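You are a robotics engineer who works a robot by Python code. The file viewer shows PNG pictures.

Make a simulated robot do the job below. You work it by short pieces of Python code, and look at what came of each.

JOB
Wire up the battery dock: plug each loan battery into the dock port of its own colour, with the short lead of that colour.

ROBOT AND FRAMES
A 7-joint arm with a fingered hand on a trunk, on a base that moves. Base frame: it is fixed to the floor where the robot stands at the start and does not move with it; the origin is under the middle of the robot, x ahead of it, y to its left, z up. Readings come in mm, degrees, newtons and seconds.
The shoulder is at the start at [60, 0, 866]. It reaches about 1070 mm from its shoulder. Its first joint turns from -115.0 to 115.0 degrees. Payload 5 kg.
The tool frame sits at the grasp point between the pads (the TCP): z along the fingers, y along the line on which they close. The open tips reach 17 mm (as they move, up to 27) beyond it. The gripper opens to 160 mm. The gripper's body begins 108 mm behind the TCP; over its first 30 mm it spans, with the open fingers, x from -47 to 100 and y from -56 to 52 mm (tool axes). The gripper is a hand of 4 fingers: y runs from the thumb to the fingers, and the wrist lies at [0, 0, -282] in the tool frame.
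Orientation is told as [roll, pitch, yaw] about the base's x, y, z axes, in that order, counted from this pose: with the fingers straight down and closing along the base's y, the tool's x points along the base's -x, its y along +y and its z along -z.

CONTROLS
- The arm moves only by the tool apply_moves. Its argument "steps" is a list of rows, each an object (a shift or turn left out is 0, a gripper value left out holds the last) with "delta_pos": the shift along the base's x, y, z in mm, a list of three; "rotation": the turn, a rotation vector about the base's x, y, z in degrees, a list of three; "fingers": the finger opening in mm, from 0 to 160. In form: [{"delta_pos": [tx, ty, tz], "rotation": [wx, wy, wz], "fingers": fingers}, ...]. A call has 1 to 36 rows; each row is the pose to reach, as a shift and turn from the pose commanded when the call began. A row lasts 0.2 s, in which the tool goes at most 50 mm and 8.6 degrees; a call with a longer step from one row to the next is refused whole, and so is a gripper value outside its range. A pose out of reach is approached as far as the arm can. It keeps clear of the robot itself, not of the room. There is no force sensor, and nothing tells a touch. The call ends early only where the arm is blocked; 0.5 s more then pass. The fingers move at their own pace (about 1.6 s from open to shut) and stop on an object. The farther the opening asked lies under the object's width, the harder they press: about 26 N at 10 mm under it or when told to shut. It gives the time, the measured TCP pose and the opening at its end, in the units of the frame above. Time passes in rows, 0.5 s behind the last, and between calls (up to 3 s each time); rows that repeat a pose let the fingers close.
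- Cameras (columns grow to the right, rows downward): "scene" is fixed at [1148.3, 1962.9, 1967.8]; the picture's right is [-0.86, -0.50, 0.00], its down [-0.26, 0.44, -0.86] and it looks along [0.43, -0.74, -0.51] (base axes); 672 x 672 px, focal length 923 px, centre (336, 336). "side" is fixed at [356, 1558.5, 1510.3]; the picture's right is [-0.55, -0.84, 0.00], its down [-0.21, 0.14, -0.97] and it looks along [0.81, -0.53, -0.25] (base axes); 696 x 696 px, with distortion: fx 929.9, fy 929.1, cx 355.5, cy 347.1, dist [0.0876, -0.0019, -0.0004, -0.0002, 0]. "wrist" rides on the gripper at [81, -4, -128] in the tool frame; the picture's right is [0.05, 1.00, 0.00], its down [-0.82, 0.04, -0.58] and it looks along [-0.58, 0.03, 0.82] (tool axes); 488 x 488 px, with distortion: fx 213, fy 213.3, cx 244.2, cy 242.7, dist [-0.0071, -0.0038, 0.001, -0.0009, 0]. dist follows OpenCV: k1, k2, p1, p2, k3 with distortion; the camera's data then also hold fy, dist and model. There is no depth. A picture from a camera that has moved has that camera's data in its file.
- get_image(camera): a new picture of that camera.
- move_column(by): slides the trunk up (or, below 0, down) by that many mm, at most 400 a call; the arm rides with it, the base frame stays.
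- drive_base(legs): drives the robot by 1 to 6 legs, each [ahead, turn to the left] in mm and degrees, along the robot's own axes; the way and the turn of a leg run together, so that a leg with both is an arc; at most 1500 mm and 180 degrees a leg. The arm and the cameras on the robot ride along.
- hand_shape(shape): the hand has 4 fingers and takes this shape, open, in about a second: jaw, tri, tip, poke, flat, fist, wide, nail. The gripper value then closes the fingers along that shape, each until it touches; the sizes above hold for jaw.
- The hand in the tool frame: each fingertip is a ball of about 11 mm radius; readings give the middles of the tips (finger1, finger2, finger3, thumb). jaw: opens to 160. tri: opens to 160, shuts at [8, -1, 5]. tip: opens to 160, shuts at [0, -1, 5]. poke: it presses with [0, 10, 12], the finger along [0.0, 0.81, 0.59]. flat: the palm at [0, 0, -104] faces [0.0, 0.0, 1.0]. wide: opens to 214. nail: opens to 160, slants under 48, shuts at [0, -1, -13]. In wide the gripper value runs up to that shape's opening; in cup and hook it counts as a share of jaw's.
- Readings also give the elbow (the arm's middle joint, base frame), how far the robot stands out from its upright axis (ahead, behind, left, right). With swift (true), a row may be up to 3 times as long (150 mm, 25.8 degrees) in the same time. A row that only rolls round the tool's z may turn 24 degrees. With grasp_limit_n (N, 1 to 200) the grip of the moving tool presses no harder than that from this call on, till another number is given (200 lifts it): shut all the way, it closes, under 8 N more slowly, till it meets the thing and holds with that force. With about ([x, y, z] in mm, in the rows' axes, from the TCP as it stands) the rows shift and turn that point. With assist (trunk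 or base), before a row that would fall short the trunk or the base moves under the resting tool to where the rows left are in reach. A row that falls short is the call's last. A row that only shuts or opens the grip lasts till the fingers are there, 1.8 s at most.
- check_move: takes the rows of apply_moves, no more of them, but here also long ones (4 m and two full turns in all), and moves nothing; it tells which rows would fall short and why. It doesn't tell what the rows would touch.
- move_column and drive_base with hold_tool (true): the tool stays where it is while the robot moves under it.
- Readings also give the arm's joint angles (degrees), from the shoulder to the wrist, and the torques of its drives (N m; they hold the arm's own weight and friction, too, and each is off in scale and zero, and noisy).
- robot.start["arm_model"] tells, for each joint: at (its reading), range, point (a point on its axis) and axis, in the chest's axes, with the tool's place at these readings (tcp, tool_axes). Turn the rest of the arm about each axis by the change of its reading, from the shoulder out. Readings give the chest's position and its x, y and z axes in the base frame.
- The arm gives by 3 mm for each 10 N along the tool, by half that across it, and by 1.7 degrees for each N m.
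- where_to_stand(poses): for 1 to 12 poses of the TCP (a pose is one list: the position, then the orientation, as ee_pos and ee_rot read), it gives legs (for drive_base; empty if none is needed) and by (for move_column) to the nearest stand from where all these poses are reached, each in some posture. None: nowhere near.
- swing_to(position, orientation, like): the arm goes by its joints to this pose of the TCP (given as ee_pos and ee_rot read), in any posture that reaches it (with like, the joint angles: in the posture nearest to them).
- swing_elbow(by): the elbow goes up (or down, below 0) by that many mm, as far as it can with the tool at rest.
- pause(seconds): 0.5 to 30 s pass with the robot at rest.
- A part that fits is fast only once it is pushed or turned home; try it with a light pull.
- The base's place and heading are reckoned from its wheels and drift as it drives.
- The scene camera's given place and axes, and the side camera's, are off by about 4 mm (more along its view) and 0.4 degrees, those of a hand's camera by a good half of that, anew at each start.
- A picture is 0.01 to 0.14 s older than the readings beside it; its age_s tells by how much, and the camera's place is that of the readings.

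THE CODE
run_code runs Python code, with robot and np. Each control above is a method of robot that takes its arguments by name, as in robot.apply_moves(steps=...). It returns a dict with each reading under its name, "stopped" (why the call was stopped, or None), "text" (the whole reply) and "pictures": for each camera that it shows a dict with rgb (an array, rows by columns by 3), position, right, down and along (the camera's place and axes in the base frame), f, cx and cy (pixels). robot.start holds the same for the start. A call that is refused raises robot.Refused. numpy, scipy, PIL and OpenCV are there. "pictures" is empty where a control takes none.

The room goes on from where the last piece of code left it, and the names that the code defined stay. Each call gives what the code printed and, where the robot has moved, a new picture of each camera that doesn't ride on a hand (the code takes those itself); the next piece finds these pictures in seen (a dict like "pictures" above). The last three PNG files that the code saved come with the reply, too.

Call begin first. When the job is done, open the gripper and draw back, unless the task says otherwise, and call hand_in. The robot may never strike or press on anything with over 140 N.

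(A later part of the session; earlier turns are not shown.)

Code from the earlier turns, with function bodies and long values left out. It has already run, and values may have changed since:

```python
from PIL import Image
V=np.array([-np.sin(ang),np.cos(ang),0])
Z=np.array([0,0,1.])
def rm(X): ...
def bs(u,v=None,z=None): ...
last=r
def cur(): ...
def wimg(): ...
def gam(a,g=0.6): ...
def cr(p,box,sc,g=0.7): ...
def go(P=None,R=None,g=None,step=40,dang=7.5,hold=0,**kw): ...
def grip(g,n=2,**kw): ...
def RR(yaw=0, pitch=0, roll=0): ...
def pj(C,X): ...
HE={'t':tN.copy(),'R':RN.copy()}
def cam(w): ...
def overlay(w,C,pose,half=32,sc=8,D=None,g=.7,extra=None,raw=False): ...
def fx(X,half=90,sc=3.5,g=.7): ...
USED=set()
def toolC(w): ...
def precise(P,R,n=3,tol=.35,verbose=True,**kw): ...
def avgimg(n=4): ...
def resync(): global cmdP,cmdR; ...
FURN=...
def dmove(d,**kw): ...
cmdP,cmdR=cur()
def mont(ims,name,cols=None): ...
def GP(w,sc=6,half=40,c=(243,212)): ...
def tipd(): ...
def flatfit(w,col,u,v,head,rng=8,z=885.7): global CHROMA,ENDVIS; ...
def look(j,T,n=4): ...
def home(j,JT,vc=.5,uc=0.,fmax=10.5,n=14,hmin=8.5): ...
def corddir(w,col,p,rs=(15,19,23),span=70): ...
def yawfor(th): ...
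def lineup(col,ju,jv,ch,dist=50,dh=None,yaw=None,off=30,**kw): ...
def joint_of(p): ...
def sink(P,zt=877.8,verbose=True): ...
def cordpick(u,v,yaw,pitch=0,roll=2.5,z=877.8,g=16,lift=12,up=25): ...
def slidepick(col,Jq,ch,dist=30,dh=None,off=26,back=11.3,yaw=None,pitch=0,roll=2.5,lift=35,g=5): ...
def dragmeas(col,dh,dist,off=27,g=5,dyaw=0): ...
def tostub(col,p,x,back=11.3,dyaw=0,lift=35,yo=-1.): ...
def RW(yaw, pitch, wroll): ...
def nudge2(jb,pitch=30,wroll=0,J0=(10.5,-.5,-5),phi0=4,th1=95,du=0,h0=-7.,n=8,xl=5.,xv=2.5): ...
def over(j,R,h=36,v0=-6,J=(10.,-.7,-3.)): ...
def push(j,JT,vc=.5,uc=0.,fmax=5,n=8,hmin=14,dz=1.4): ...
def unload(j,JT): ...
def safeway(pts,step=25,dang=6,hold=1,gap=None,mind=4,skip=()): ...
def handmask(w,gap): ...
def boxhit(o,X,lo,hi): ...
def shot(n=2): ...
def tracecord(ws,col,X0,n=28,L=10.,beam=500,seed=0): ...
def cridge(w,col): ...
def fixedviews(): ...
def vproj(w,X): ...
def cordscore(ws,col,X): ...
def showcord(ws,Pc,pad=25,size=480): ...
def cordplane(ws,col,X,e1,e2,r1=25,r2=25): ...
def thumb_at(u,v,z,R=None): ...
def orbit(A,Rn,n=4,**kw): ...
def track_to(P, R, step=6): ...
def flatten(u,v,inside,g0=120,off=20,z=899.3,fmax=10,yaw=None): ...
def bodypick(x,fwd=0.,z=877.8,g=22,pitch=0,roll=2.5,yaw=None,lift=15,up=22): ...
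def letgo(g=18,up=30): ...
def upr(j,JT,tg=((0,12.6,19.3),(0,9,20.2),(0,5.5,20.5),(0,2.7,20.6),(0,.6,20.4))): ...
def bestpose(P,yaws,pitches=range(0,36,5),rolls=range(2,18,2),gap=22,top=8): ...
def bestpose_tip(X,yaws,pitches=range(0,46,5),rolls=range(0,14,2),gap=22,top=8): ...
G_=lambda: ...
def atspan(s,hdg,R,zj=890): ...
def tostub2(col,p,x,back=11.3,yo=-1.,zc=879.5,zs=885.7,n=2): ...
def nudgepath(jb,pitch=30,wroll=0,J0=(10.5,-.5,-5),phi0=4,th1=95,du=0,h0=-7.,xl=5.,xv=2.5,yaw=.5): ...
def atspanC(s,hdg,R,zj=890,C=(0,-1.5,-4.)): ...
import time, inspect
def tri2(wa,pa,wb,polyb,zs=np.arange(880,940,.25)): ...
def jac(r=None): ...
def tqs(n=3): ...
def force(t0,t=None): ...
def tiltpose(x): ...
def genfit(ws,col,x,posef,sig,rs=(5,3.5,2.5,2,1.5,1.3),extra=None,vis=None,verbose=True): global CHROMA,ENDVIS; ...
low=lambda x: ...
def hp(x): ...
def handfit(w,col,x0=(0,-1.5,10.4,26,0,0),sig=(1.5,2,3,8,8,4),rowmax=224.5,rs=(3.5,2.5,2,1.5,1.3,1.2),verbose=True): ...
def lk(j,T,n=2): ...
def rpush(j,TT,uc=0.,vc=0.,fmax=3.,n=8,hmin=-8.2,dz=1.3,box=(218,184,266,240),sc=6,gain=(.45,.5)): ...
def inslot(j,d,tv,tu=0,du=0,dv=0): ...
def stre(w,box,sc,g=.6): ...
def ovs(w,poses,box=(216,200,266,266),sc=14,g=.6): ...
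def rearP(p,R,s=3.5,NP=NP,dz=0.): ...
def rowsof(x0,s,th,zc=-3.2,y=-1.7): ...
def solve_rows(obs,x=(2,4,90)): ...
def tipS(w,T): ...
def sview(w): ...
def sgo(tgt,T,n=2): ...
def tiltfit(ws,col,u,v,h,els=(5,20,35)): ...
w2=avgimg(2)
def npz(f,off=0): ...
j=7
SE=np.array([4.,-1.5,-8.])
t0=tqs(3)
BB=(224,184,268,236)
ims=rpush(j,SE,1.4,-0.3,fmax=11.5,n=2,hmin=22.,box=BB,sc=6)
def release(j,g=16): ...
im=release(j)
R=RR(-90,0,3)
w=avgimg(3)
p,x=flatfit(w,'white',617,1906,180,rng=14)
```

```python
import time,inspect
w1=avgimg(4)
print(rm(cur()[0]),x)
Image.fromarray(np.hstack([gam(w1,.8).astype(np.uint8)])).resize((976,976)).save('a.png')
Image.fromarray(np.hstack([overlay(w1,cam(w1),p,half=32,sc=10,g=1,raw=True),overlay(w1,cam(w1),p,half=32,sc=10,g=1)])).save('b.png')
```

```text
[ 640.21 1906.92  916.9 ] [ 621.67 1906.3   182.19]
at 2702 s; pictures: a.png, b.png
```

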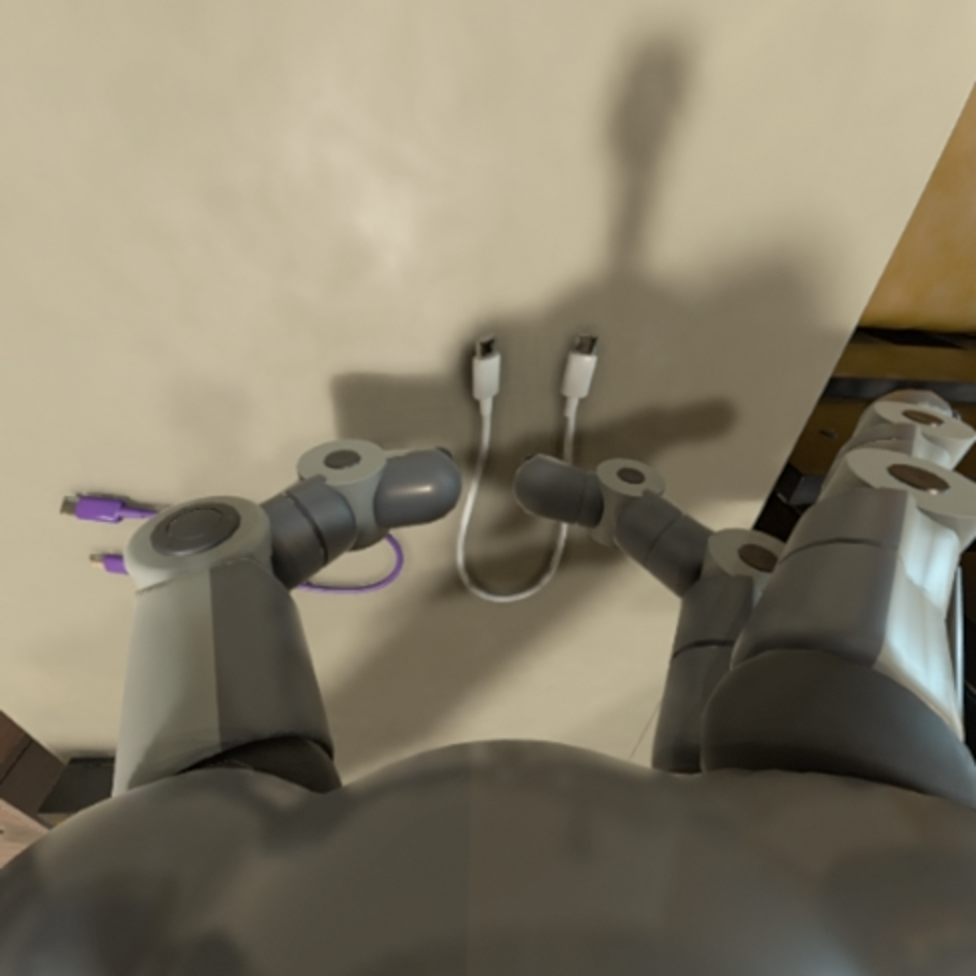

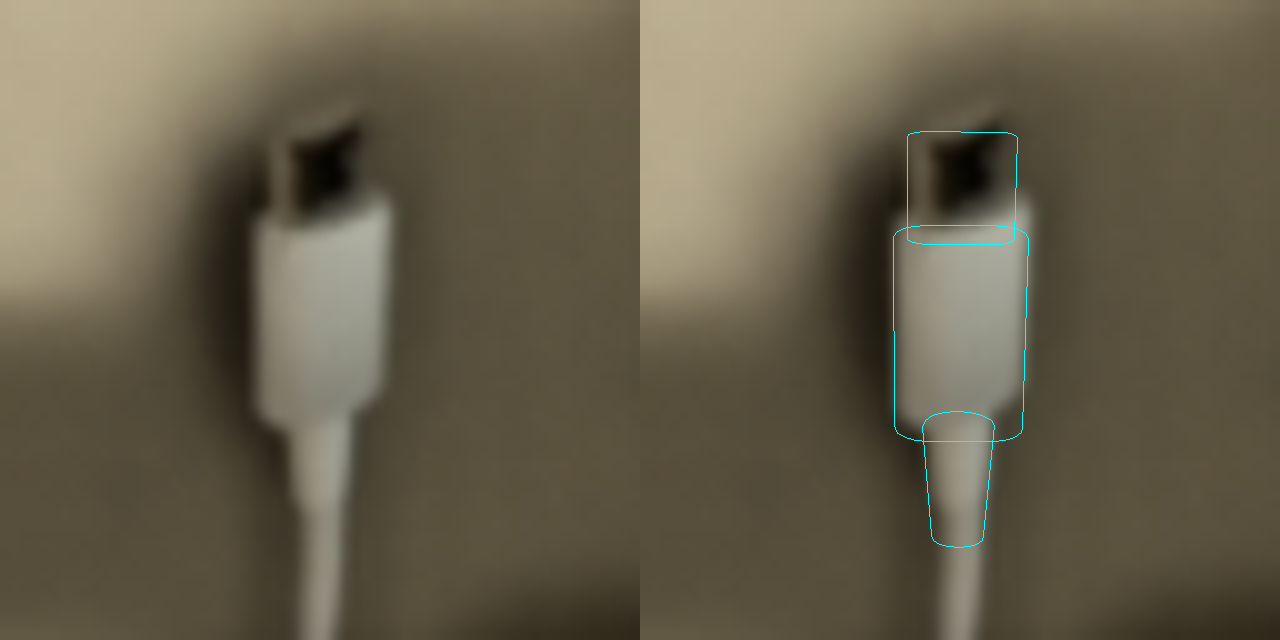

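```python
p2,x2=flatfit(w1,'white',621,1948,175)
go(bs(640,1947,912),RR(x2[2]-270,0,3),step=15,hold=2)
w2=avgimg(4)
p,x=flatfit(w2,'white',x2[0],x2[1],x2[2],rng=4)
pg,xg,sc=genfit([w1,w2],'white',[x[0],x[1],885.7,x[2],0,0],tiltpose,[20,20,20,40,60,40])
mont([overlay(w2,cam(w2),p,half=32,sc=10,g=1,raw=True),overlay(w2,cam(w2),p,half=32,sc=10,g=1),overlay(w2,cam(w2),pg,half=32,sc=10,g=1)],'b.png')
Image.fromarray(cr(w2,(100,100,400,340),3,1)).save('a.png')
```

```text
coarse 1.0 [ 618.38 1942.24  885.7 ] 185.0
flat [ 618.44 1942.7   177.99] 54.7
Traceback (most recent call last):
  File "code414", line 2, in <module>
    go(bs(640,1947,912),RR(x2[2]-270,0,3),step=15,hold=2)
    ~~^^^^^^^^^^^^^^^^^^^^^^^^^^^^^^^^^^^^^^^^^^^^^^^^^^^
  File "code6", line 34, in go
    return run(ps+[ps[-1]]*hold,g,**kw)
  File "code145", line 10, in run
    if d<8: raise RuntimeError(f'too close to {k} {d} {s_} at {rm(P)}')
            ^^^^^^^^^^^^^^^^^^^^^^^^^^^^^^^^^^^^^^^^^^^^^^^^^^^^^^^^^^^
RuntimeError: too close to chair 7.9 [30, 124, -14] at [ 640. 1947.  912.]
at 2702 s; pictures: none, as the robot has not moved
```

```python
print(FURN['chair'])
go(bs(642,1906,897),RR(-89,0,3),step=8,hold=2)
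w2=avgimg(4)
res=[genfit([w1,w2],'white',[622.5,1906.3,887,182,0,r],tiltpose,[20,20,20,40,60,40]) for r in (-40,40)]
pg,xg,sc=max(res,key=lambda t:t[2])
mont([overlay(w2,cam(w2),pg,half=32,sc=10,g=1,raw=True),overlay(w2,cam(w2),pg,half=32,sc=10,g=1),overlay(w1,cam(w1),pg,half=32,sc=10,g=1)],'b.png')
```

```text
((100, 2090, 0), (760, 3200, 1000))
fit [ 614.76 1905.44  899.5   186.67  -32.09   41.23] 78.6
fit [ 614.59 1905.42  899.82  186.68  -32.46   41.59] 78.4
at 2703 s; pictures: scene, side, b.png
```

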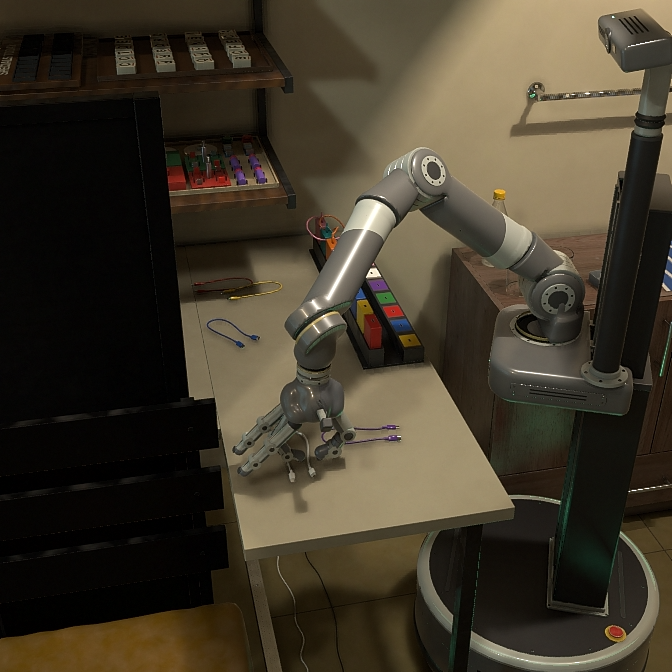

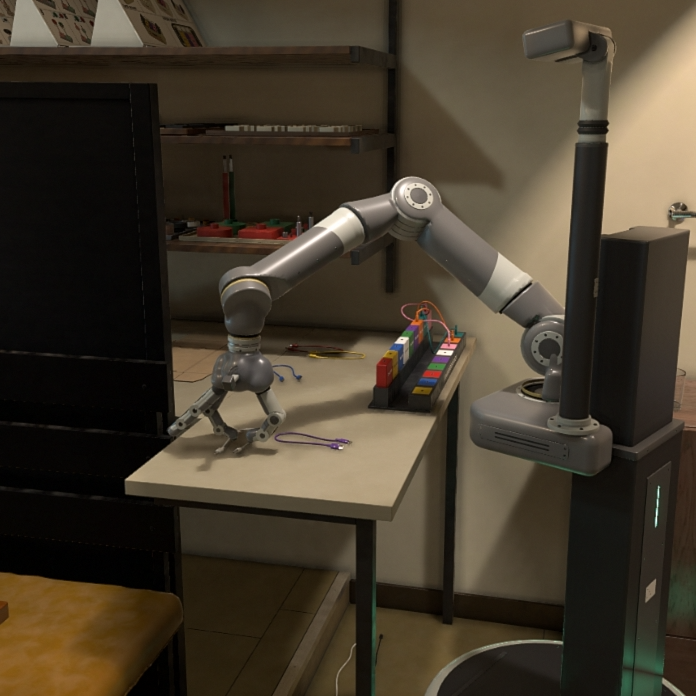

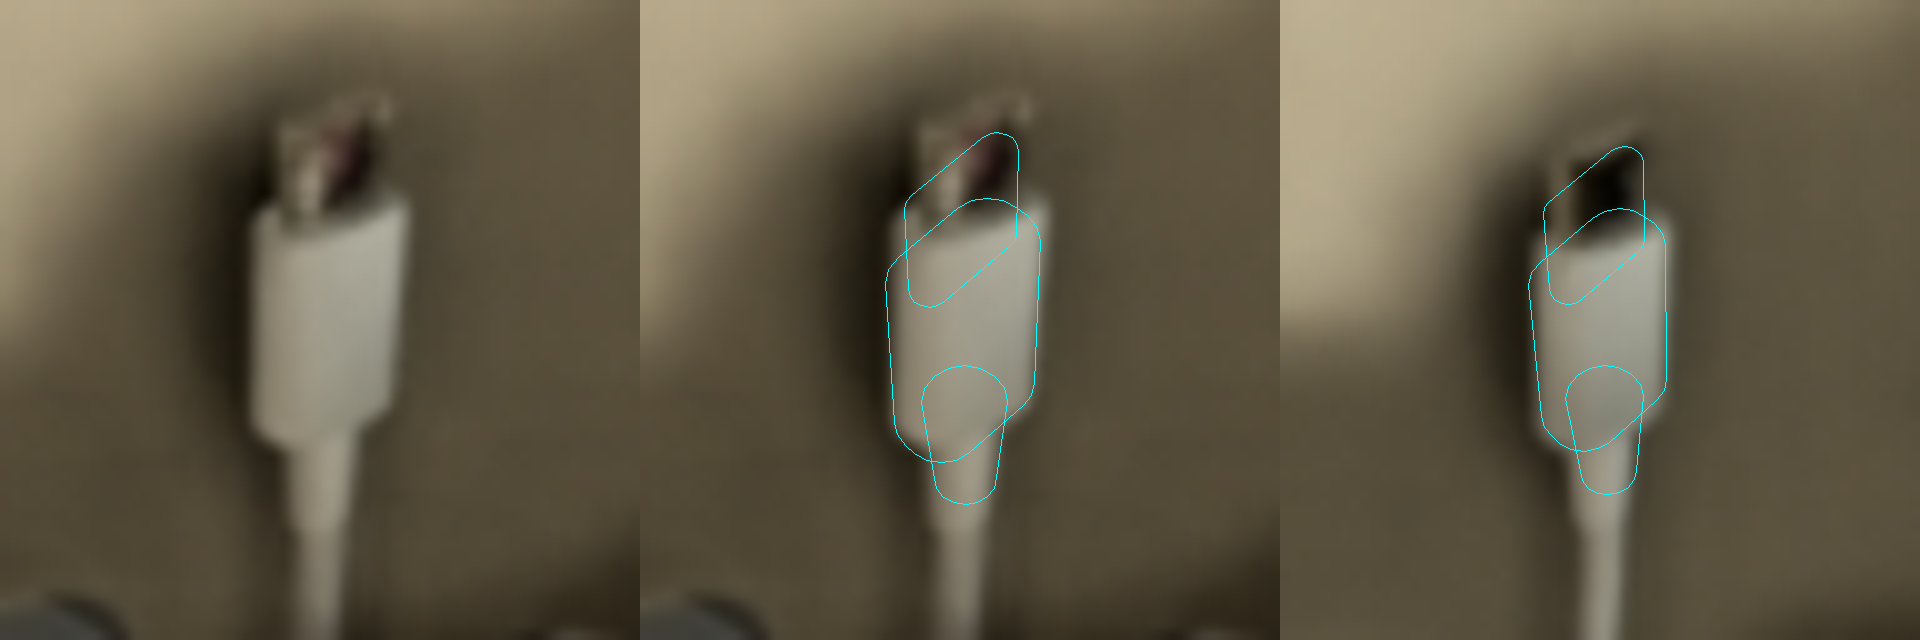

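```python
def rollfit(ws,col,u,v,h,rolls=(-40,0,40)):
    ex=lambda x:[(x[2]-882.7-3-2.15*abs(np.sin(np.radians(x[5])))-7.7*abs(np.sin(np.radians(x[4]))))*8,x[4]*1.]
    res=[genfit(ws,col,[u,v,885.7+2.15*abs(np.sin(np.radians(r))),h,0,r],tiltpose,[20,20,20,40,60,40],extra=ex) for r in rolls]
    return max(res,key=lambda t:t[2])[:2]
pg,xg=rollfit([w1,w2],'white',621,1906.3,182)
mont([overlay(w2,cam(w2),pg,half=32,sc=10,g=1,raw=True),overlay(w2,cam(w2),pg,half=32,sc=10,g=1),overlay(w1,cam(w1),pg,half=32,sc=10,g=1)],'b.png')
```

```text
fit [ 620.58 1906.28  887.04  183.82   -0.29  -37.24] 87.6
fit [ 621.54 1906.35  886.82  183.61   -0.12   31.05] 81.7
fit [ 618.69 1906.11  890.    185.12  -23.63   34.26] 83.5
at 2703 s; pictures: b.png
```

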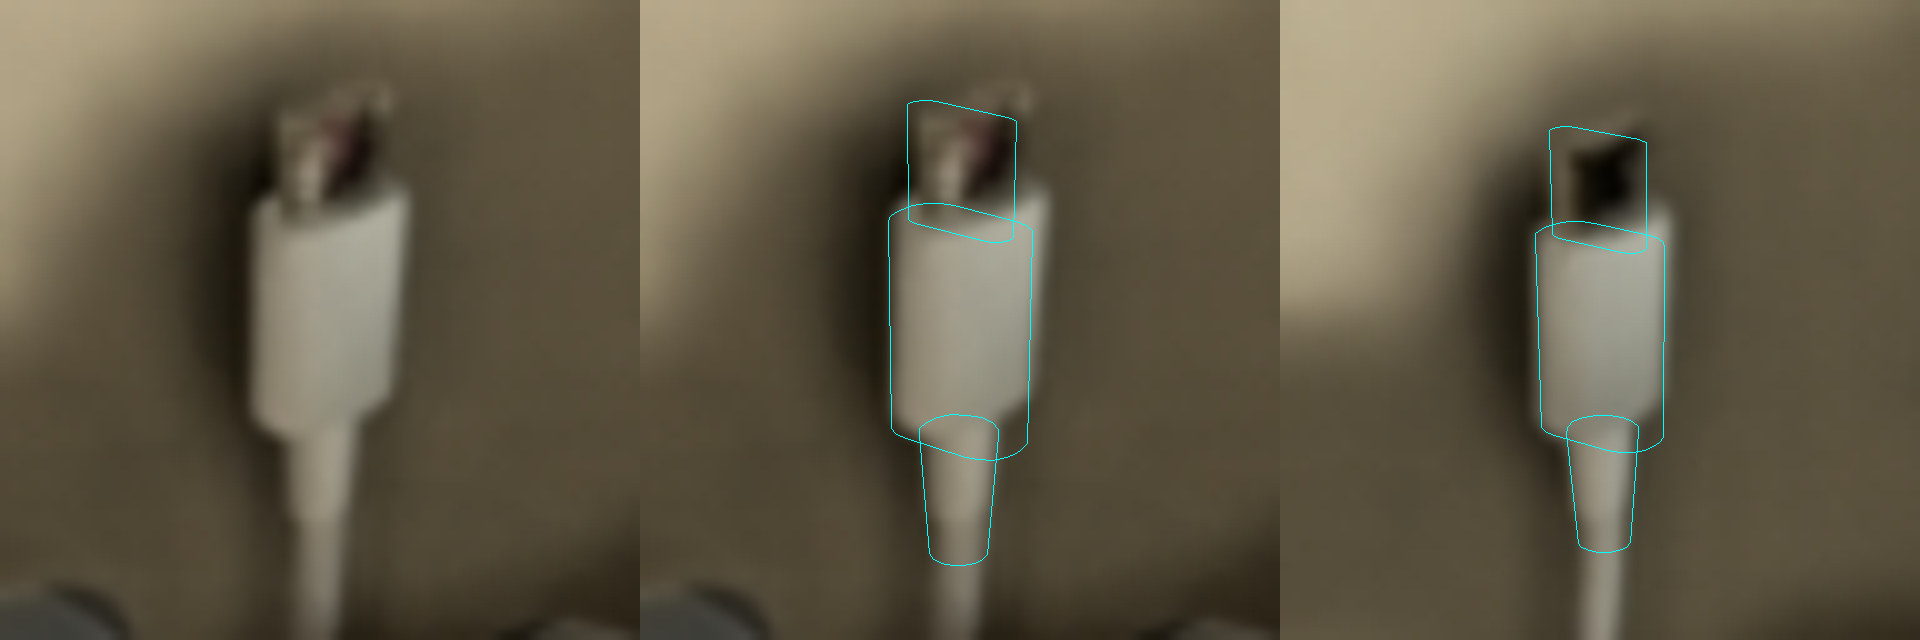

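```python
xg=np.array([621.3,1906.35,886.8,183.6,0,31]);pg=tiltpose(xg)
J=pg[0]-15.4*pg[1][:,0]
R=RR(xg[3]-270,0,3);P=J-R@np.array([11.5,-1.2,-5.8])
print(rm(P),rm(cur()[0]-cmdP))
off=cmdP-cur()[0]
go(P+off+Z*6,R,step=4,hold=1);go(P+off,R,step=3,hold=2)
w3=avgimg(4);Pm,Rm=toolC(w3)
pg2,xg2,sc=genfit([w3],'white',xg,tiltpose,[5,5,.05,10,.2,10],rs=(2.5,2,1.5,1.3))
print(rm(Pm),Rm.T@(pg2[0]-15.4*pg2[1][:,0]-Pm))
mont([GP(w3,9,36),overlay(w3,cam(w3),pg2,half=32,sc=10,g=1)],'b.png')
```

```text
[ 640.37 1909.05  881.07] [-0.23  0.69  1.3 ]
fit [ 620.57 1906.6   886.8   181.8    -0.03   23.9 ] 63.0
[ 639.21 1907.97  880.94] [10.96 -0.13 -5.93]
at 2705 s; pictures: scene, side, b.png
```

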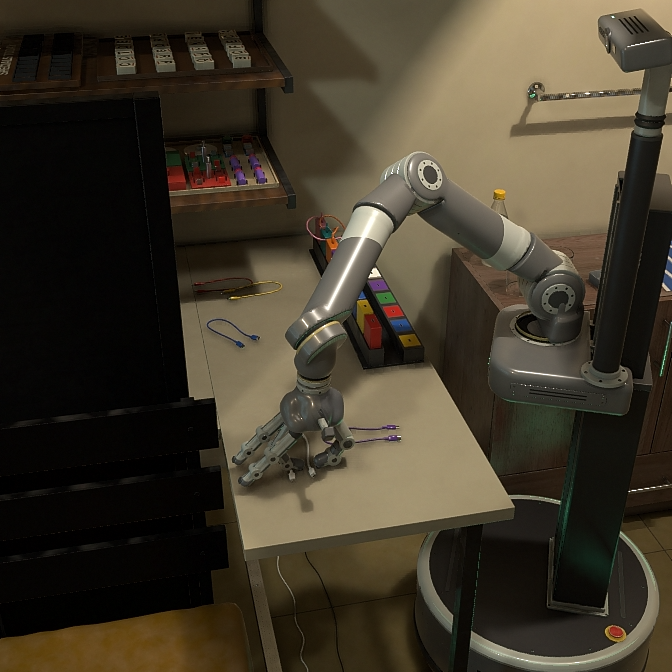

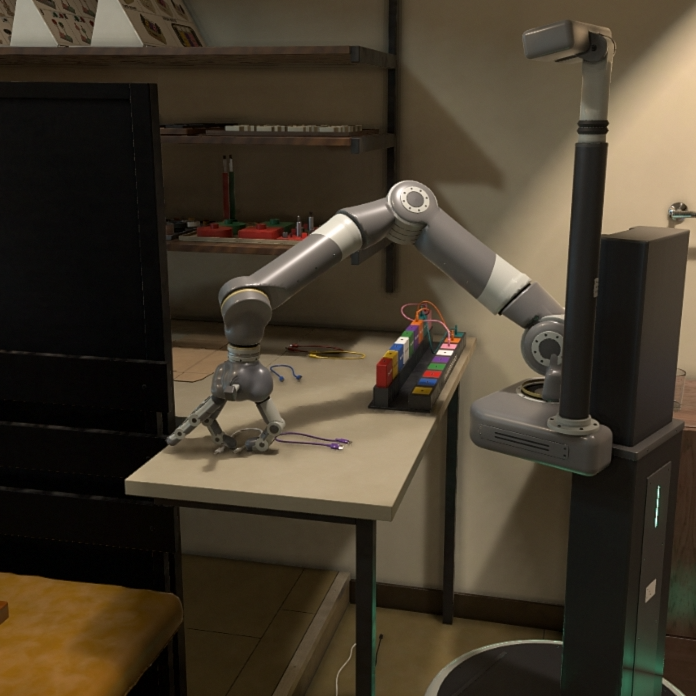

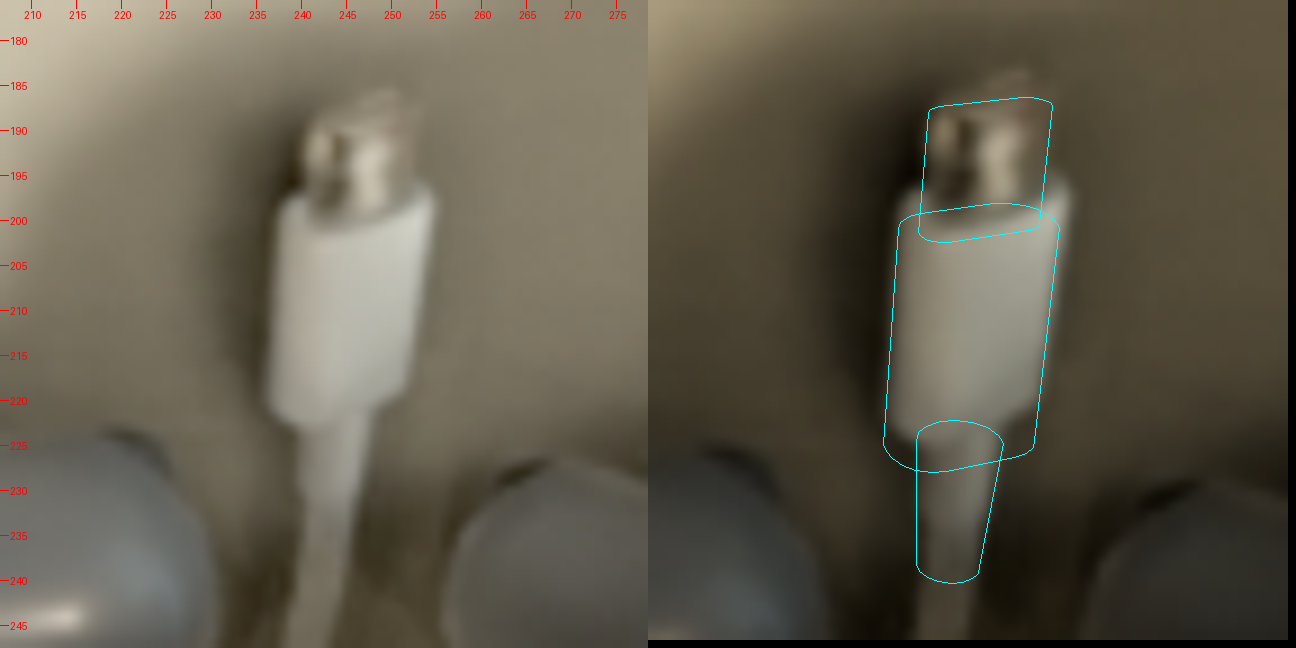

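```python
go(cmdP+cmdR[:,0]*1.7+cmdR[:,1]*.5-Z*.6,step=3,hold=2);w=avgimg(2);ims=[GP(w,6,40)];print(rm(cur()[0]))
grip(0,4,grasp_limit_n=5);ims.append(GP(wimg()));print('shut',tipd(),rm(cur()[0]))
go(cmdP+Z*35,step=5,hold=2);ims.append(GP(avgimg(2)));print(tipd())
mont(ims,'b.png')
```

```text
[ 637.41 1909.79  880.  ]
shut 18.9 [ 637.42 1909.65  880.4 ]
18.9
at 2709 s; pictures: scene, side, b.png
```

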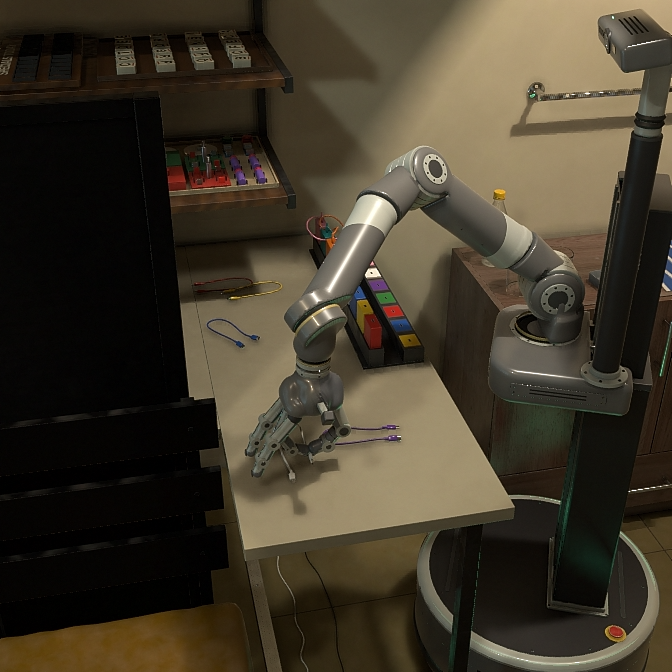

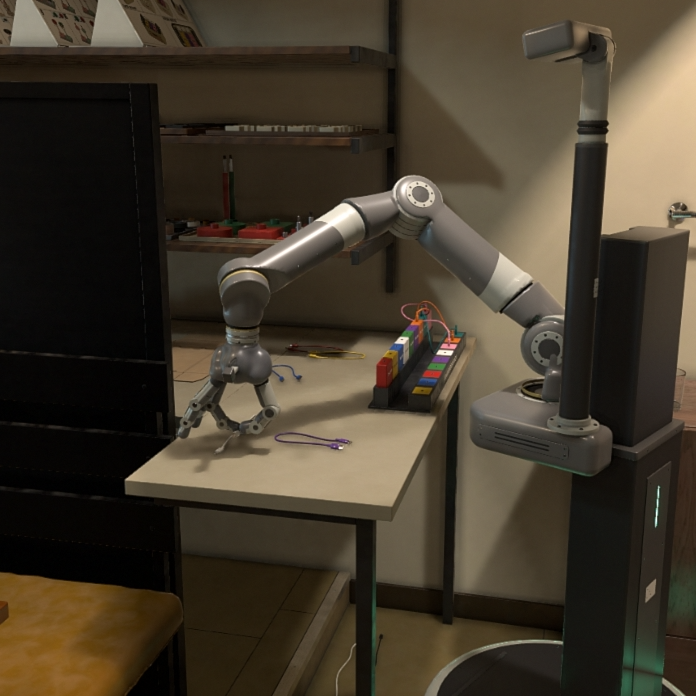

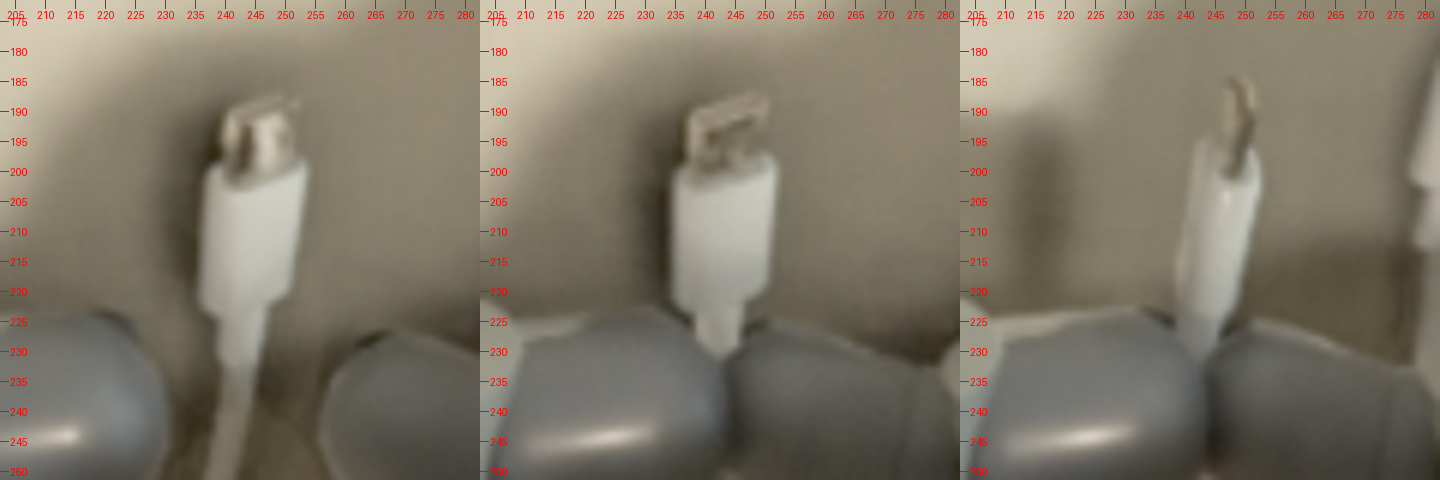

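```python
ims=[]
for z,v in ((980,1905),(1060,1900),(1140,1895),(1215,1890)):
    go(bs(640,v,z),step=12,hold=3);ims.append(GP(avgimg(2)));print(z,tipd(),last['elbow'][2])
mont(ims,'b.png')
```

```text
980 18.9 1340.0
1060 18.9 1358.6
1140 18.9 1373.1
1215 18.9 1376.1
at 2719 s; pictures: scene, side, b.png
```

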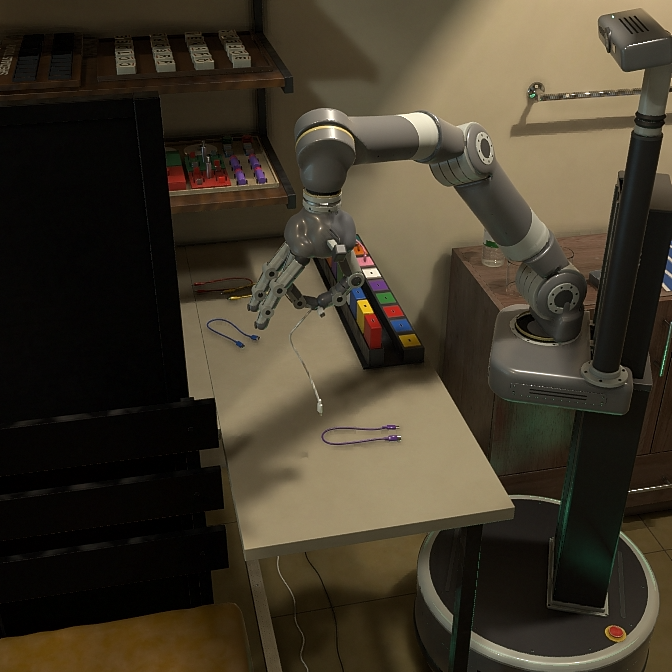

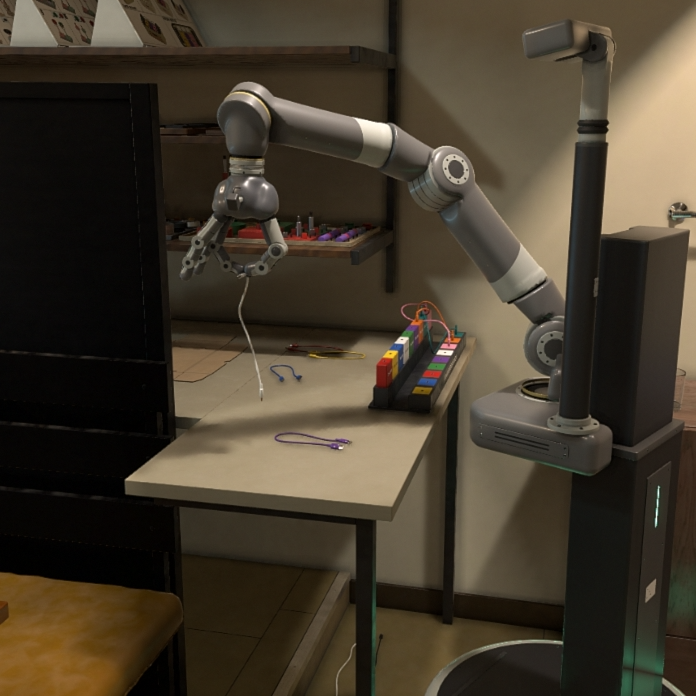

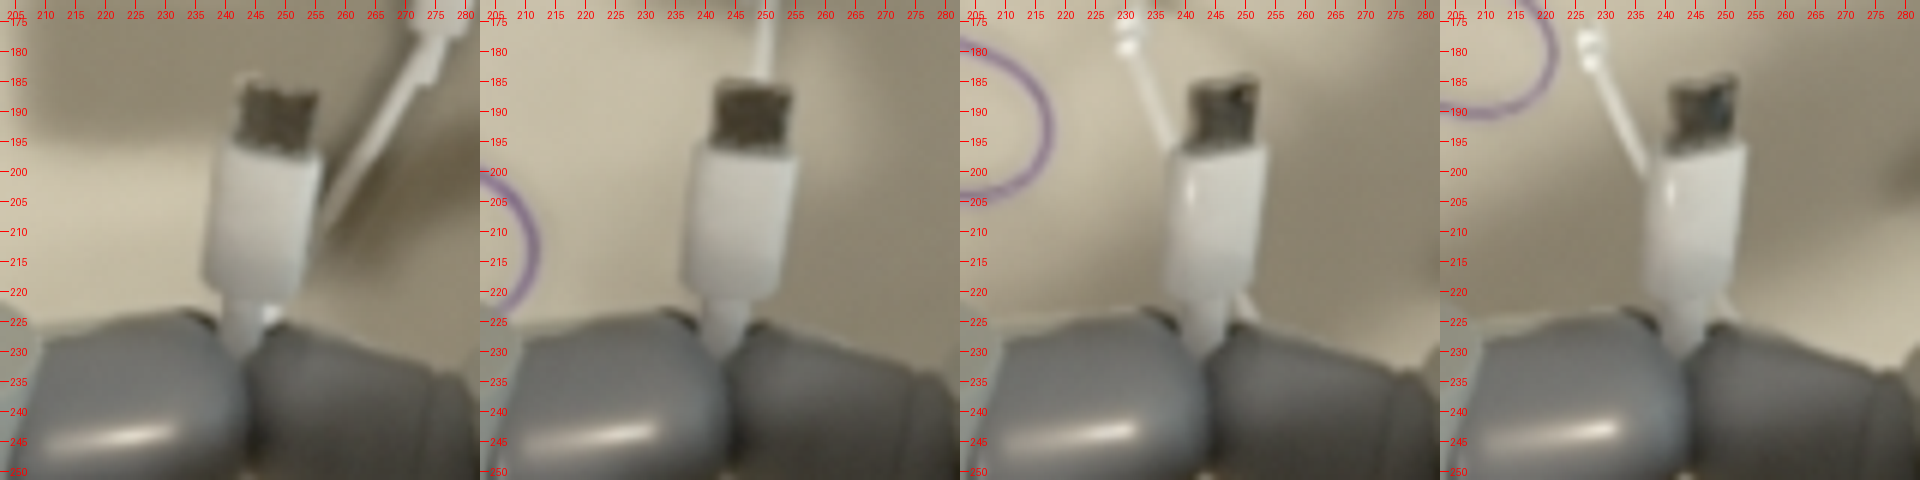

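```python
Rn,npose,th0,th1=nudgepath(9,30,0)
P0=npose(th0,0,4);print(rm(P0))
safeway([(bs(840,1890,1215),RR(-45,10,0)),(bs(860,1890,1210),Rn)],step=20,dang=5,hold=4)
safeway([(bs(900,1860,1120),Rn),(P0+Z*30+V*15,Rn)],step=15,hold=2)
w=avgimg(2);mont([GP(w,6,40),cr(w,(0,0,488,488),1)],'b.png')
```

```text
[ 971.62 1753.47  987.53]
min dock ('bats', 278.6, [0, -33, -13]) [ 852. 1890. 1212.] furn ('panel', 78.3, [-30, 124, -14]) [ 760. 1890. 1215.]
min dock ('bats', 48.8, [0, -33, -13]) [ 971.62 1768.47 1017.53] furn ('panel', 185.4, [-30, 124, -14]) [ 865.71 1885.71 1197.14]
at 2729 s; pictures: scene, side, b.png
```

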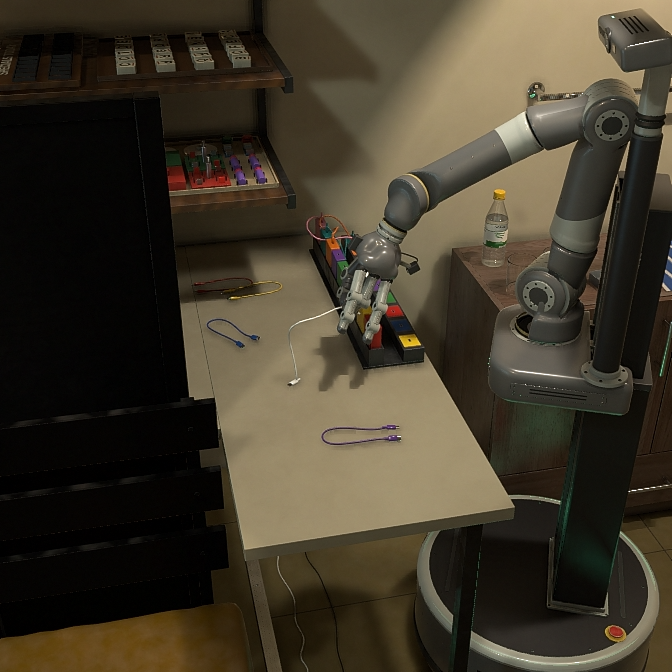

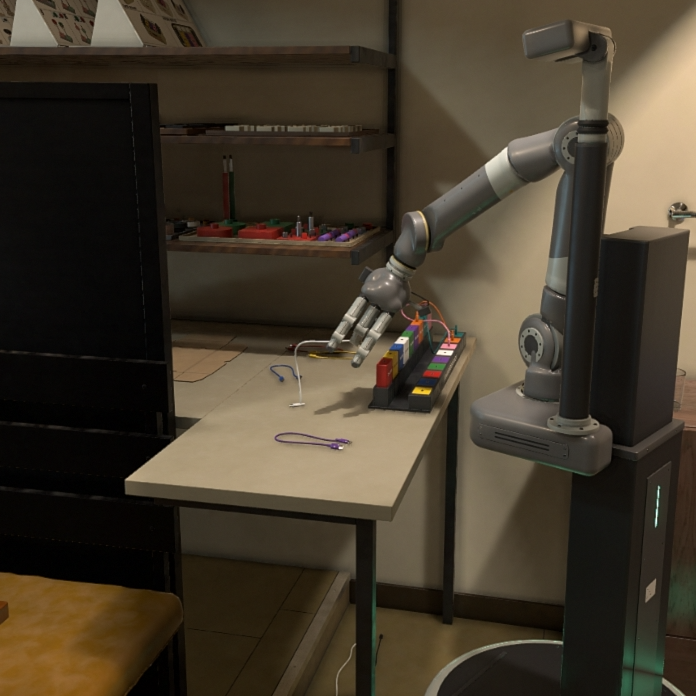

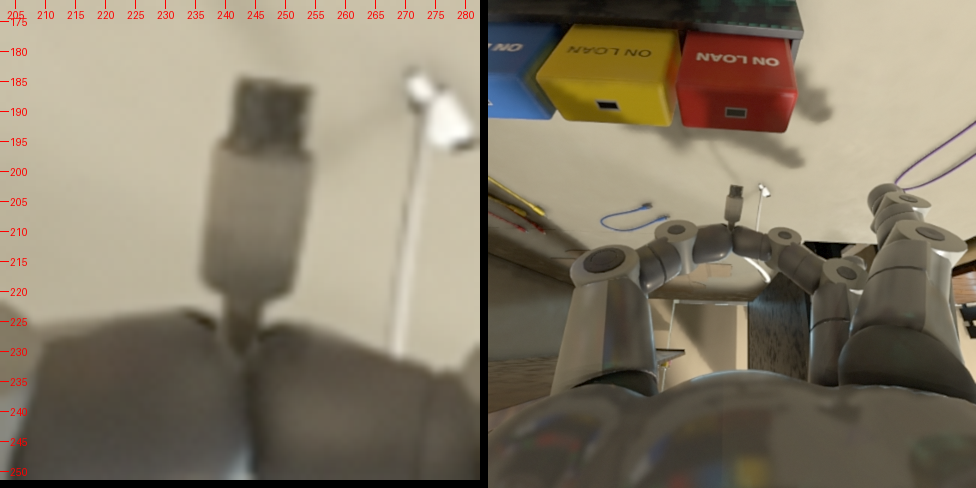

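```python
go(P0,Rn,step=6,hold=1);w=precise(P0,Rn,n=3,tol=.6);noff=cmdP-P0
t0=tqs(3);ims=[GP(w,6,26,(243,207))]
for f in np.linspace(0,1,9):
    go(npz(f,0),step=2,hold=1);F=force(t0);print(round(f,2),F,tipd());ims.append(GP(wimg(),6,26,(243,207)))
    if np.linalg.norm(F)>3.5: break
mont(ims,'b.png',5)
```

```text
prec (0, 2) [-0.62 -0.56 -0.53] [-0.19 -0.01 -0.15]
 prec (0, 2) [ 1.7   0.32 -0.55] [ 0.28 -0.16 -0.06]
 prec (0, 1) [-0.59  0.08  0.73] [-0.22 -0.05 -0.18]
0.0 [-0.19 -0.32 -0.11] 18.9
0.12 [ 0.11 -0.05 -0.57] 18.9
0.25 [-0.36  1.37 -1.48] 18.9
0.38 [-0.14 -0.39  0.56] 18.9
0.5 [ 0.41  0.61 -0.02] 18.9
0.62 [-0.25  2.12 -0.61] 18.9
0.75 [ 0.08  1.66 -0.39] 18.9
0.88 [-0.37  2.12 -1.03] 18.9
STOP None err [-0.82 10.11 -2.94] 0.48682298422518255 [-14.4, -17.5, -5.5, 144.0, 8.6, 29.2, -127.1]
1.0 [-0.71  2.15 -0.91] 18.9
at 2742 s; pictures: scene, side, b.png
```

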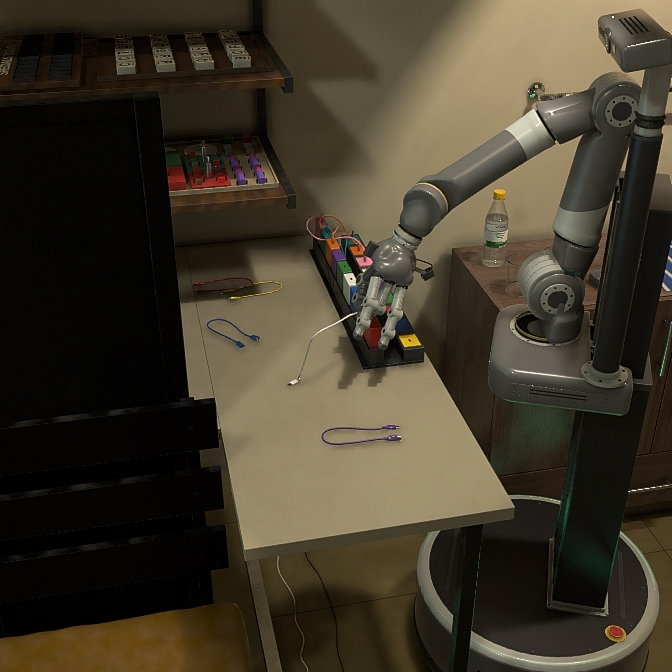

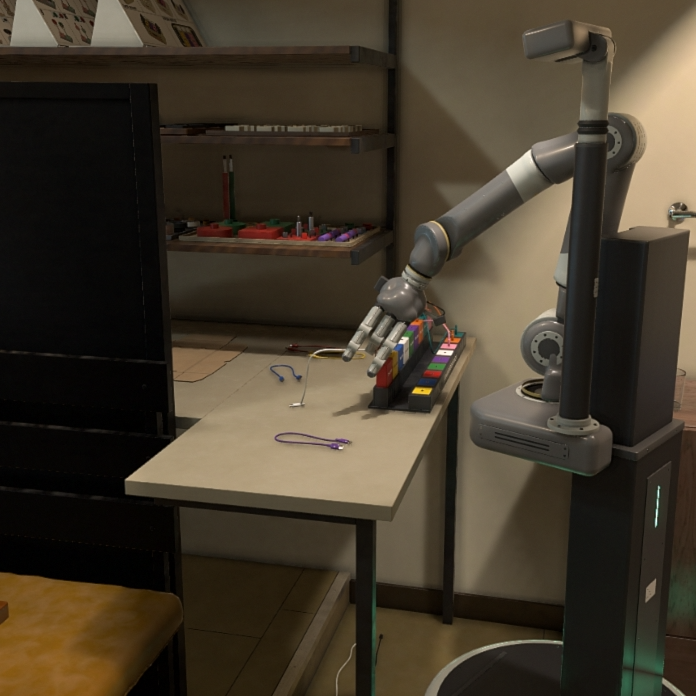

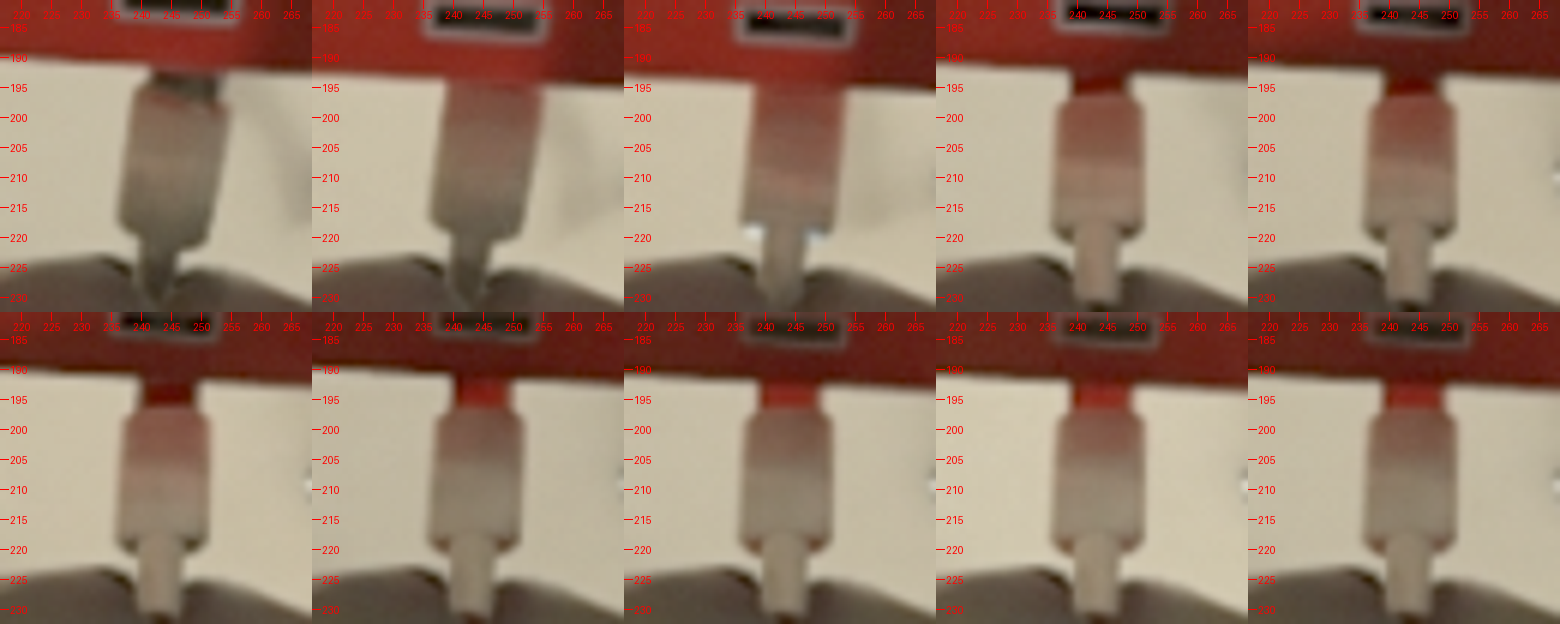

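```python
resync();go(cmdP+V*10,step=3,hold=1);go(cmdP+V*10+Z*20,step=5,hold=2);w=avgimg(2);print(tipd(),last['joint angles'] if 'joint angles' in last else last.keys())
mont([GP(w,8,30)],'b.png')
import types
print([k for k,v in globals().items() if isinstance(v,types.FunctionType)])
print({k:v for k,v in last.items() if k not in('pictures','text')})
```

```text
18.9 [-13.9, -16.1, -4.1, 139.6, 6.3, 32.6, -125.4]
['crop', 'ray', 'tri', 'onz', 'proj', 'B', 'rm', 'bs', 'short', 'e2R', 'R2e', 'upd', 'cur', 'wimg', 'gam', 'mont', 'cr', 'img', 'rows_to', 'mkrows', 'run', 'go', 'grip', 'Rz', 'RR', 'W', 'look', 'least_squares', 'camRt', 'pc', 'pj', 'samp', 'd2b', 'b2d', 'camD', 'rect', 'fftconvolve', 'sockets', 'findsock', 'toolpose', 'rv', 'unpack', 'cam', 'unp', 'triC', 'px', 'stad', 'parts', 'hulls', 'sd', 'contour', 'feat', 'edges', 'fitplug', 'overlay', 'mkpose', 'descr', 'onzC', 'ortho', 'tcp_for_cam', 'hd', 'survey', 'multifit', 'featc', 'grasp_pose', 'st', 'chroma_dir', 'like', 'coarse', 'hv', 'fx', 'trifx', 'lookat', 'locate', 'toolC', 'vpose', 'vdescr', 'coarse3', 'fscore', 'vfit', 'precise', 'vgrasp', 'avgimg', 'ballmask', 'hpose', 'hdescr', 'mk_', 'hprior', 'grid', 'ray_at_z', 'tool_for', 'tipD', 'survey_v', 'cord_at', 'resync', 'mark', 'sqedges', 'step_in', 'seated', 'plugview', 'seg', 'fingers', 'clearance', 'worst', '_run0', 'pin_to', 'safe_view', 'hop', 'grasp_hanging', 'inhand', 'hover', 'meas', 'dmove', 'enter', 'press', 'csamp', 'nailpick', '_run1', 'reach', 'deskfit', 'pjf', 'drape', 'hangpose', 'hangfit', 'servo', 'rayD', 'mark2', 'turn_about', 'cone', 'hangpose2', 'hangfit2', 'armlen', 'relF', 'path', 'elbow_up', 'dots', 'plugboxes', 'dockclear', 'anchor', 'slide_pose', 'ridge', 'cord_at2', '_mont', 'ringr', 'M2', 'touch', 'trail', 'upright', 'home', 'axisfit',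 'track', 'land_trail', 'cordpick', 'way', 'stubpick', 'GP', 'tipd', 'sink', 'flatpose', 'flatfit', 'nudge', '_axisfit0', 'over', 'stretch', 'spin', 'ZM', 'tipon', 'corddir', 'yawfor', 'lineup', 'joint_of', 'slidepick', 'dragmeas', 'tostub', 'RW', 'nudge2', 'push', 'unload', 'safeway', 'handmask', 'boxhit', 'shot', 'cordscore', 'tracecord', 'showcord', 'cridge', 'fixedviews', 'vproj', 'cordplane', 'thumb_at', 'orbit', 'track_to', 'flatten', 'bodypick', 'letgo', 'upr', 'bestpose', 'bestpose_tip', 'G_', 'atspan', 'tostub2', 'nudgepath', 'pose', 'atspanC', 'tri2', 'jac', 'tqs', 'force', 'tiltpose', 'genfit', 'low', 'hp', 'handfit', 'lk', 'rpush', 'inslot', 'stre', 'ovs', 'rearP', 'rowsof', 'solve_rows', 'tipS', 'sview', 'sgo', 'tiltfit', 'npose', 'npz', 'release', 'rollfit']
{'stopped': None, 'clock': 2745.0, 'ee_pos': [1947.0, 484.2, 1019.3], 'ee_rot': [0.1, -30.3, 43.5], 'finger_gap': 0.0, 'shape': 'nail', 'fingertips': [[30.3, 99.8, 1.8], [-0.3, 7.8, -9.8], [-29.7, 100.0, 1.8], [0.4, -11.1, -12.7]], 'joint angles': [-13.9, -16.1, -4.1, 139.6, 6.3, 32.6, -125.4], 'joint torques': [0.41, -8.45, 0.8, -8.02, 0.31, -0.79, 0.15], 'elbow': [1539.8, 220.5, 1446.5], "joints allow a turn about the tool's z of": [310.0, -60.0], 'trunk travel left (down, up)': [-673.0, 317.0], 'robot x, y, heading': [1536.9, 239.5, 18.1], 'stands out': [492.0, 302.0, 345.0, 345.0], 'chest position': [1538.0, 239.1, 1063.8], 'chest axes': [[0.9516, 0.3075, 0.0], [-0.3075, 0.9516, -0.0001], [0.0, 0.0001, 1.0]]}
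at 2746 s; pictures: scene, side, b.png
```

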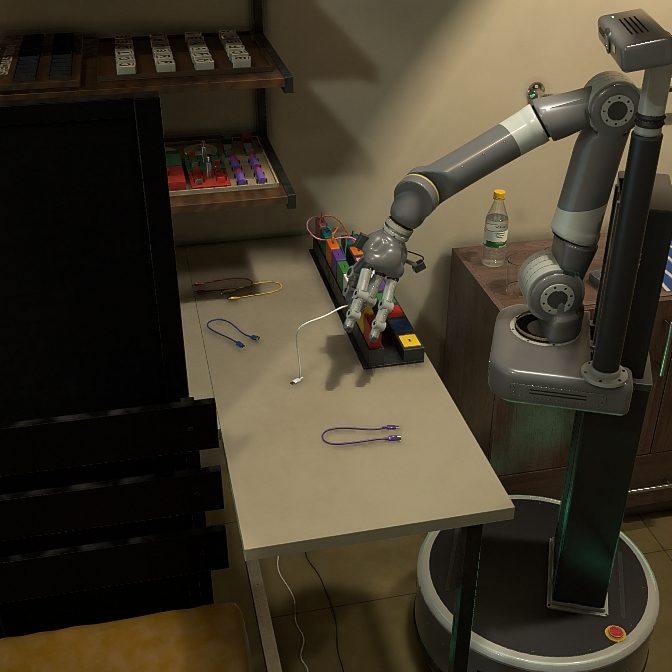

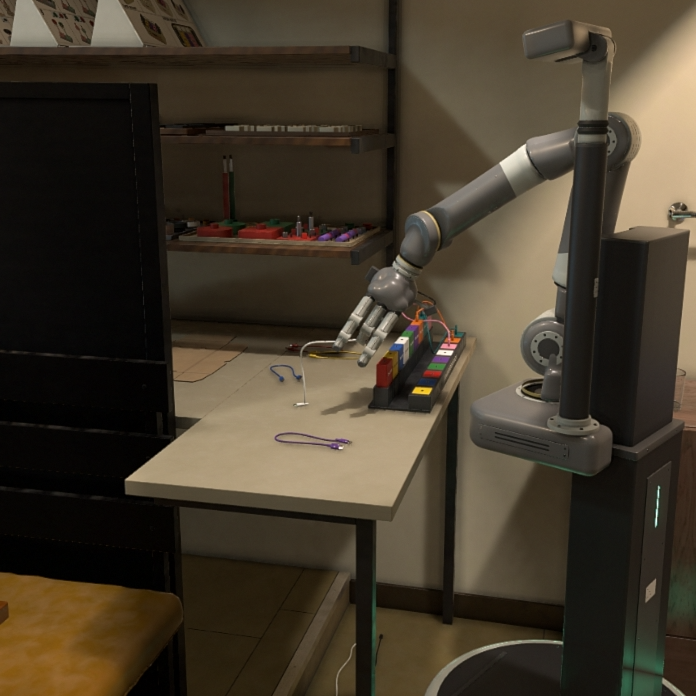

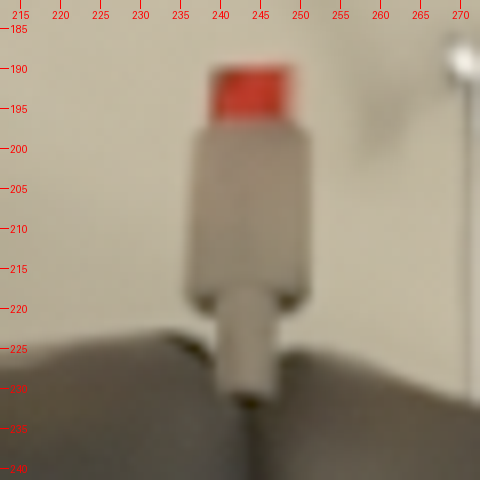

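```python
print(SE)
def pT(X): 
    return pj((HE['t'],HE['R']),np.array(X,float))
print('SE px',pT(SE))
for th in (90,70,60,50,40,30,25,20,10):
    a=np.array([np.sin(np.radians(th)),0,np.cos(np.radians(th))])
    print(th,pT(SE+a*32.9).round(1),pT(SE+a*25.2).round(1),pT(SE+a*9.8).round(1))
```

```text
[ 4.  -1.5 -8. ]
SE px [241.16 233.23]
90 [243.7 185.9] [243.1 198.2] [241.9 220.5]
70 [243.6 182.6] [243. 195.] [241.8 218.8]
60 [243.4 183.5] [242.8 195.3] [241.8 218.6]
50 [243.1 185.8] [242.7 196.7] [241.8 218.9]
40 [242.9 189.3] [242.5 199.1] [241.7 219.6]
30 [242.6 193.7] [242.2 202.3] [241.6 220.7]
25 [242.4 196.3] [242.1 204.2] [241.6 221.4]
20 [242.2 199. ] [242.  206.2] [241.5 222.1]
10 [241.9 204.8] [241.7 210.7] [241.4 223.8]
at 2746 s; pictures: none, as the robot has not moved
```

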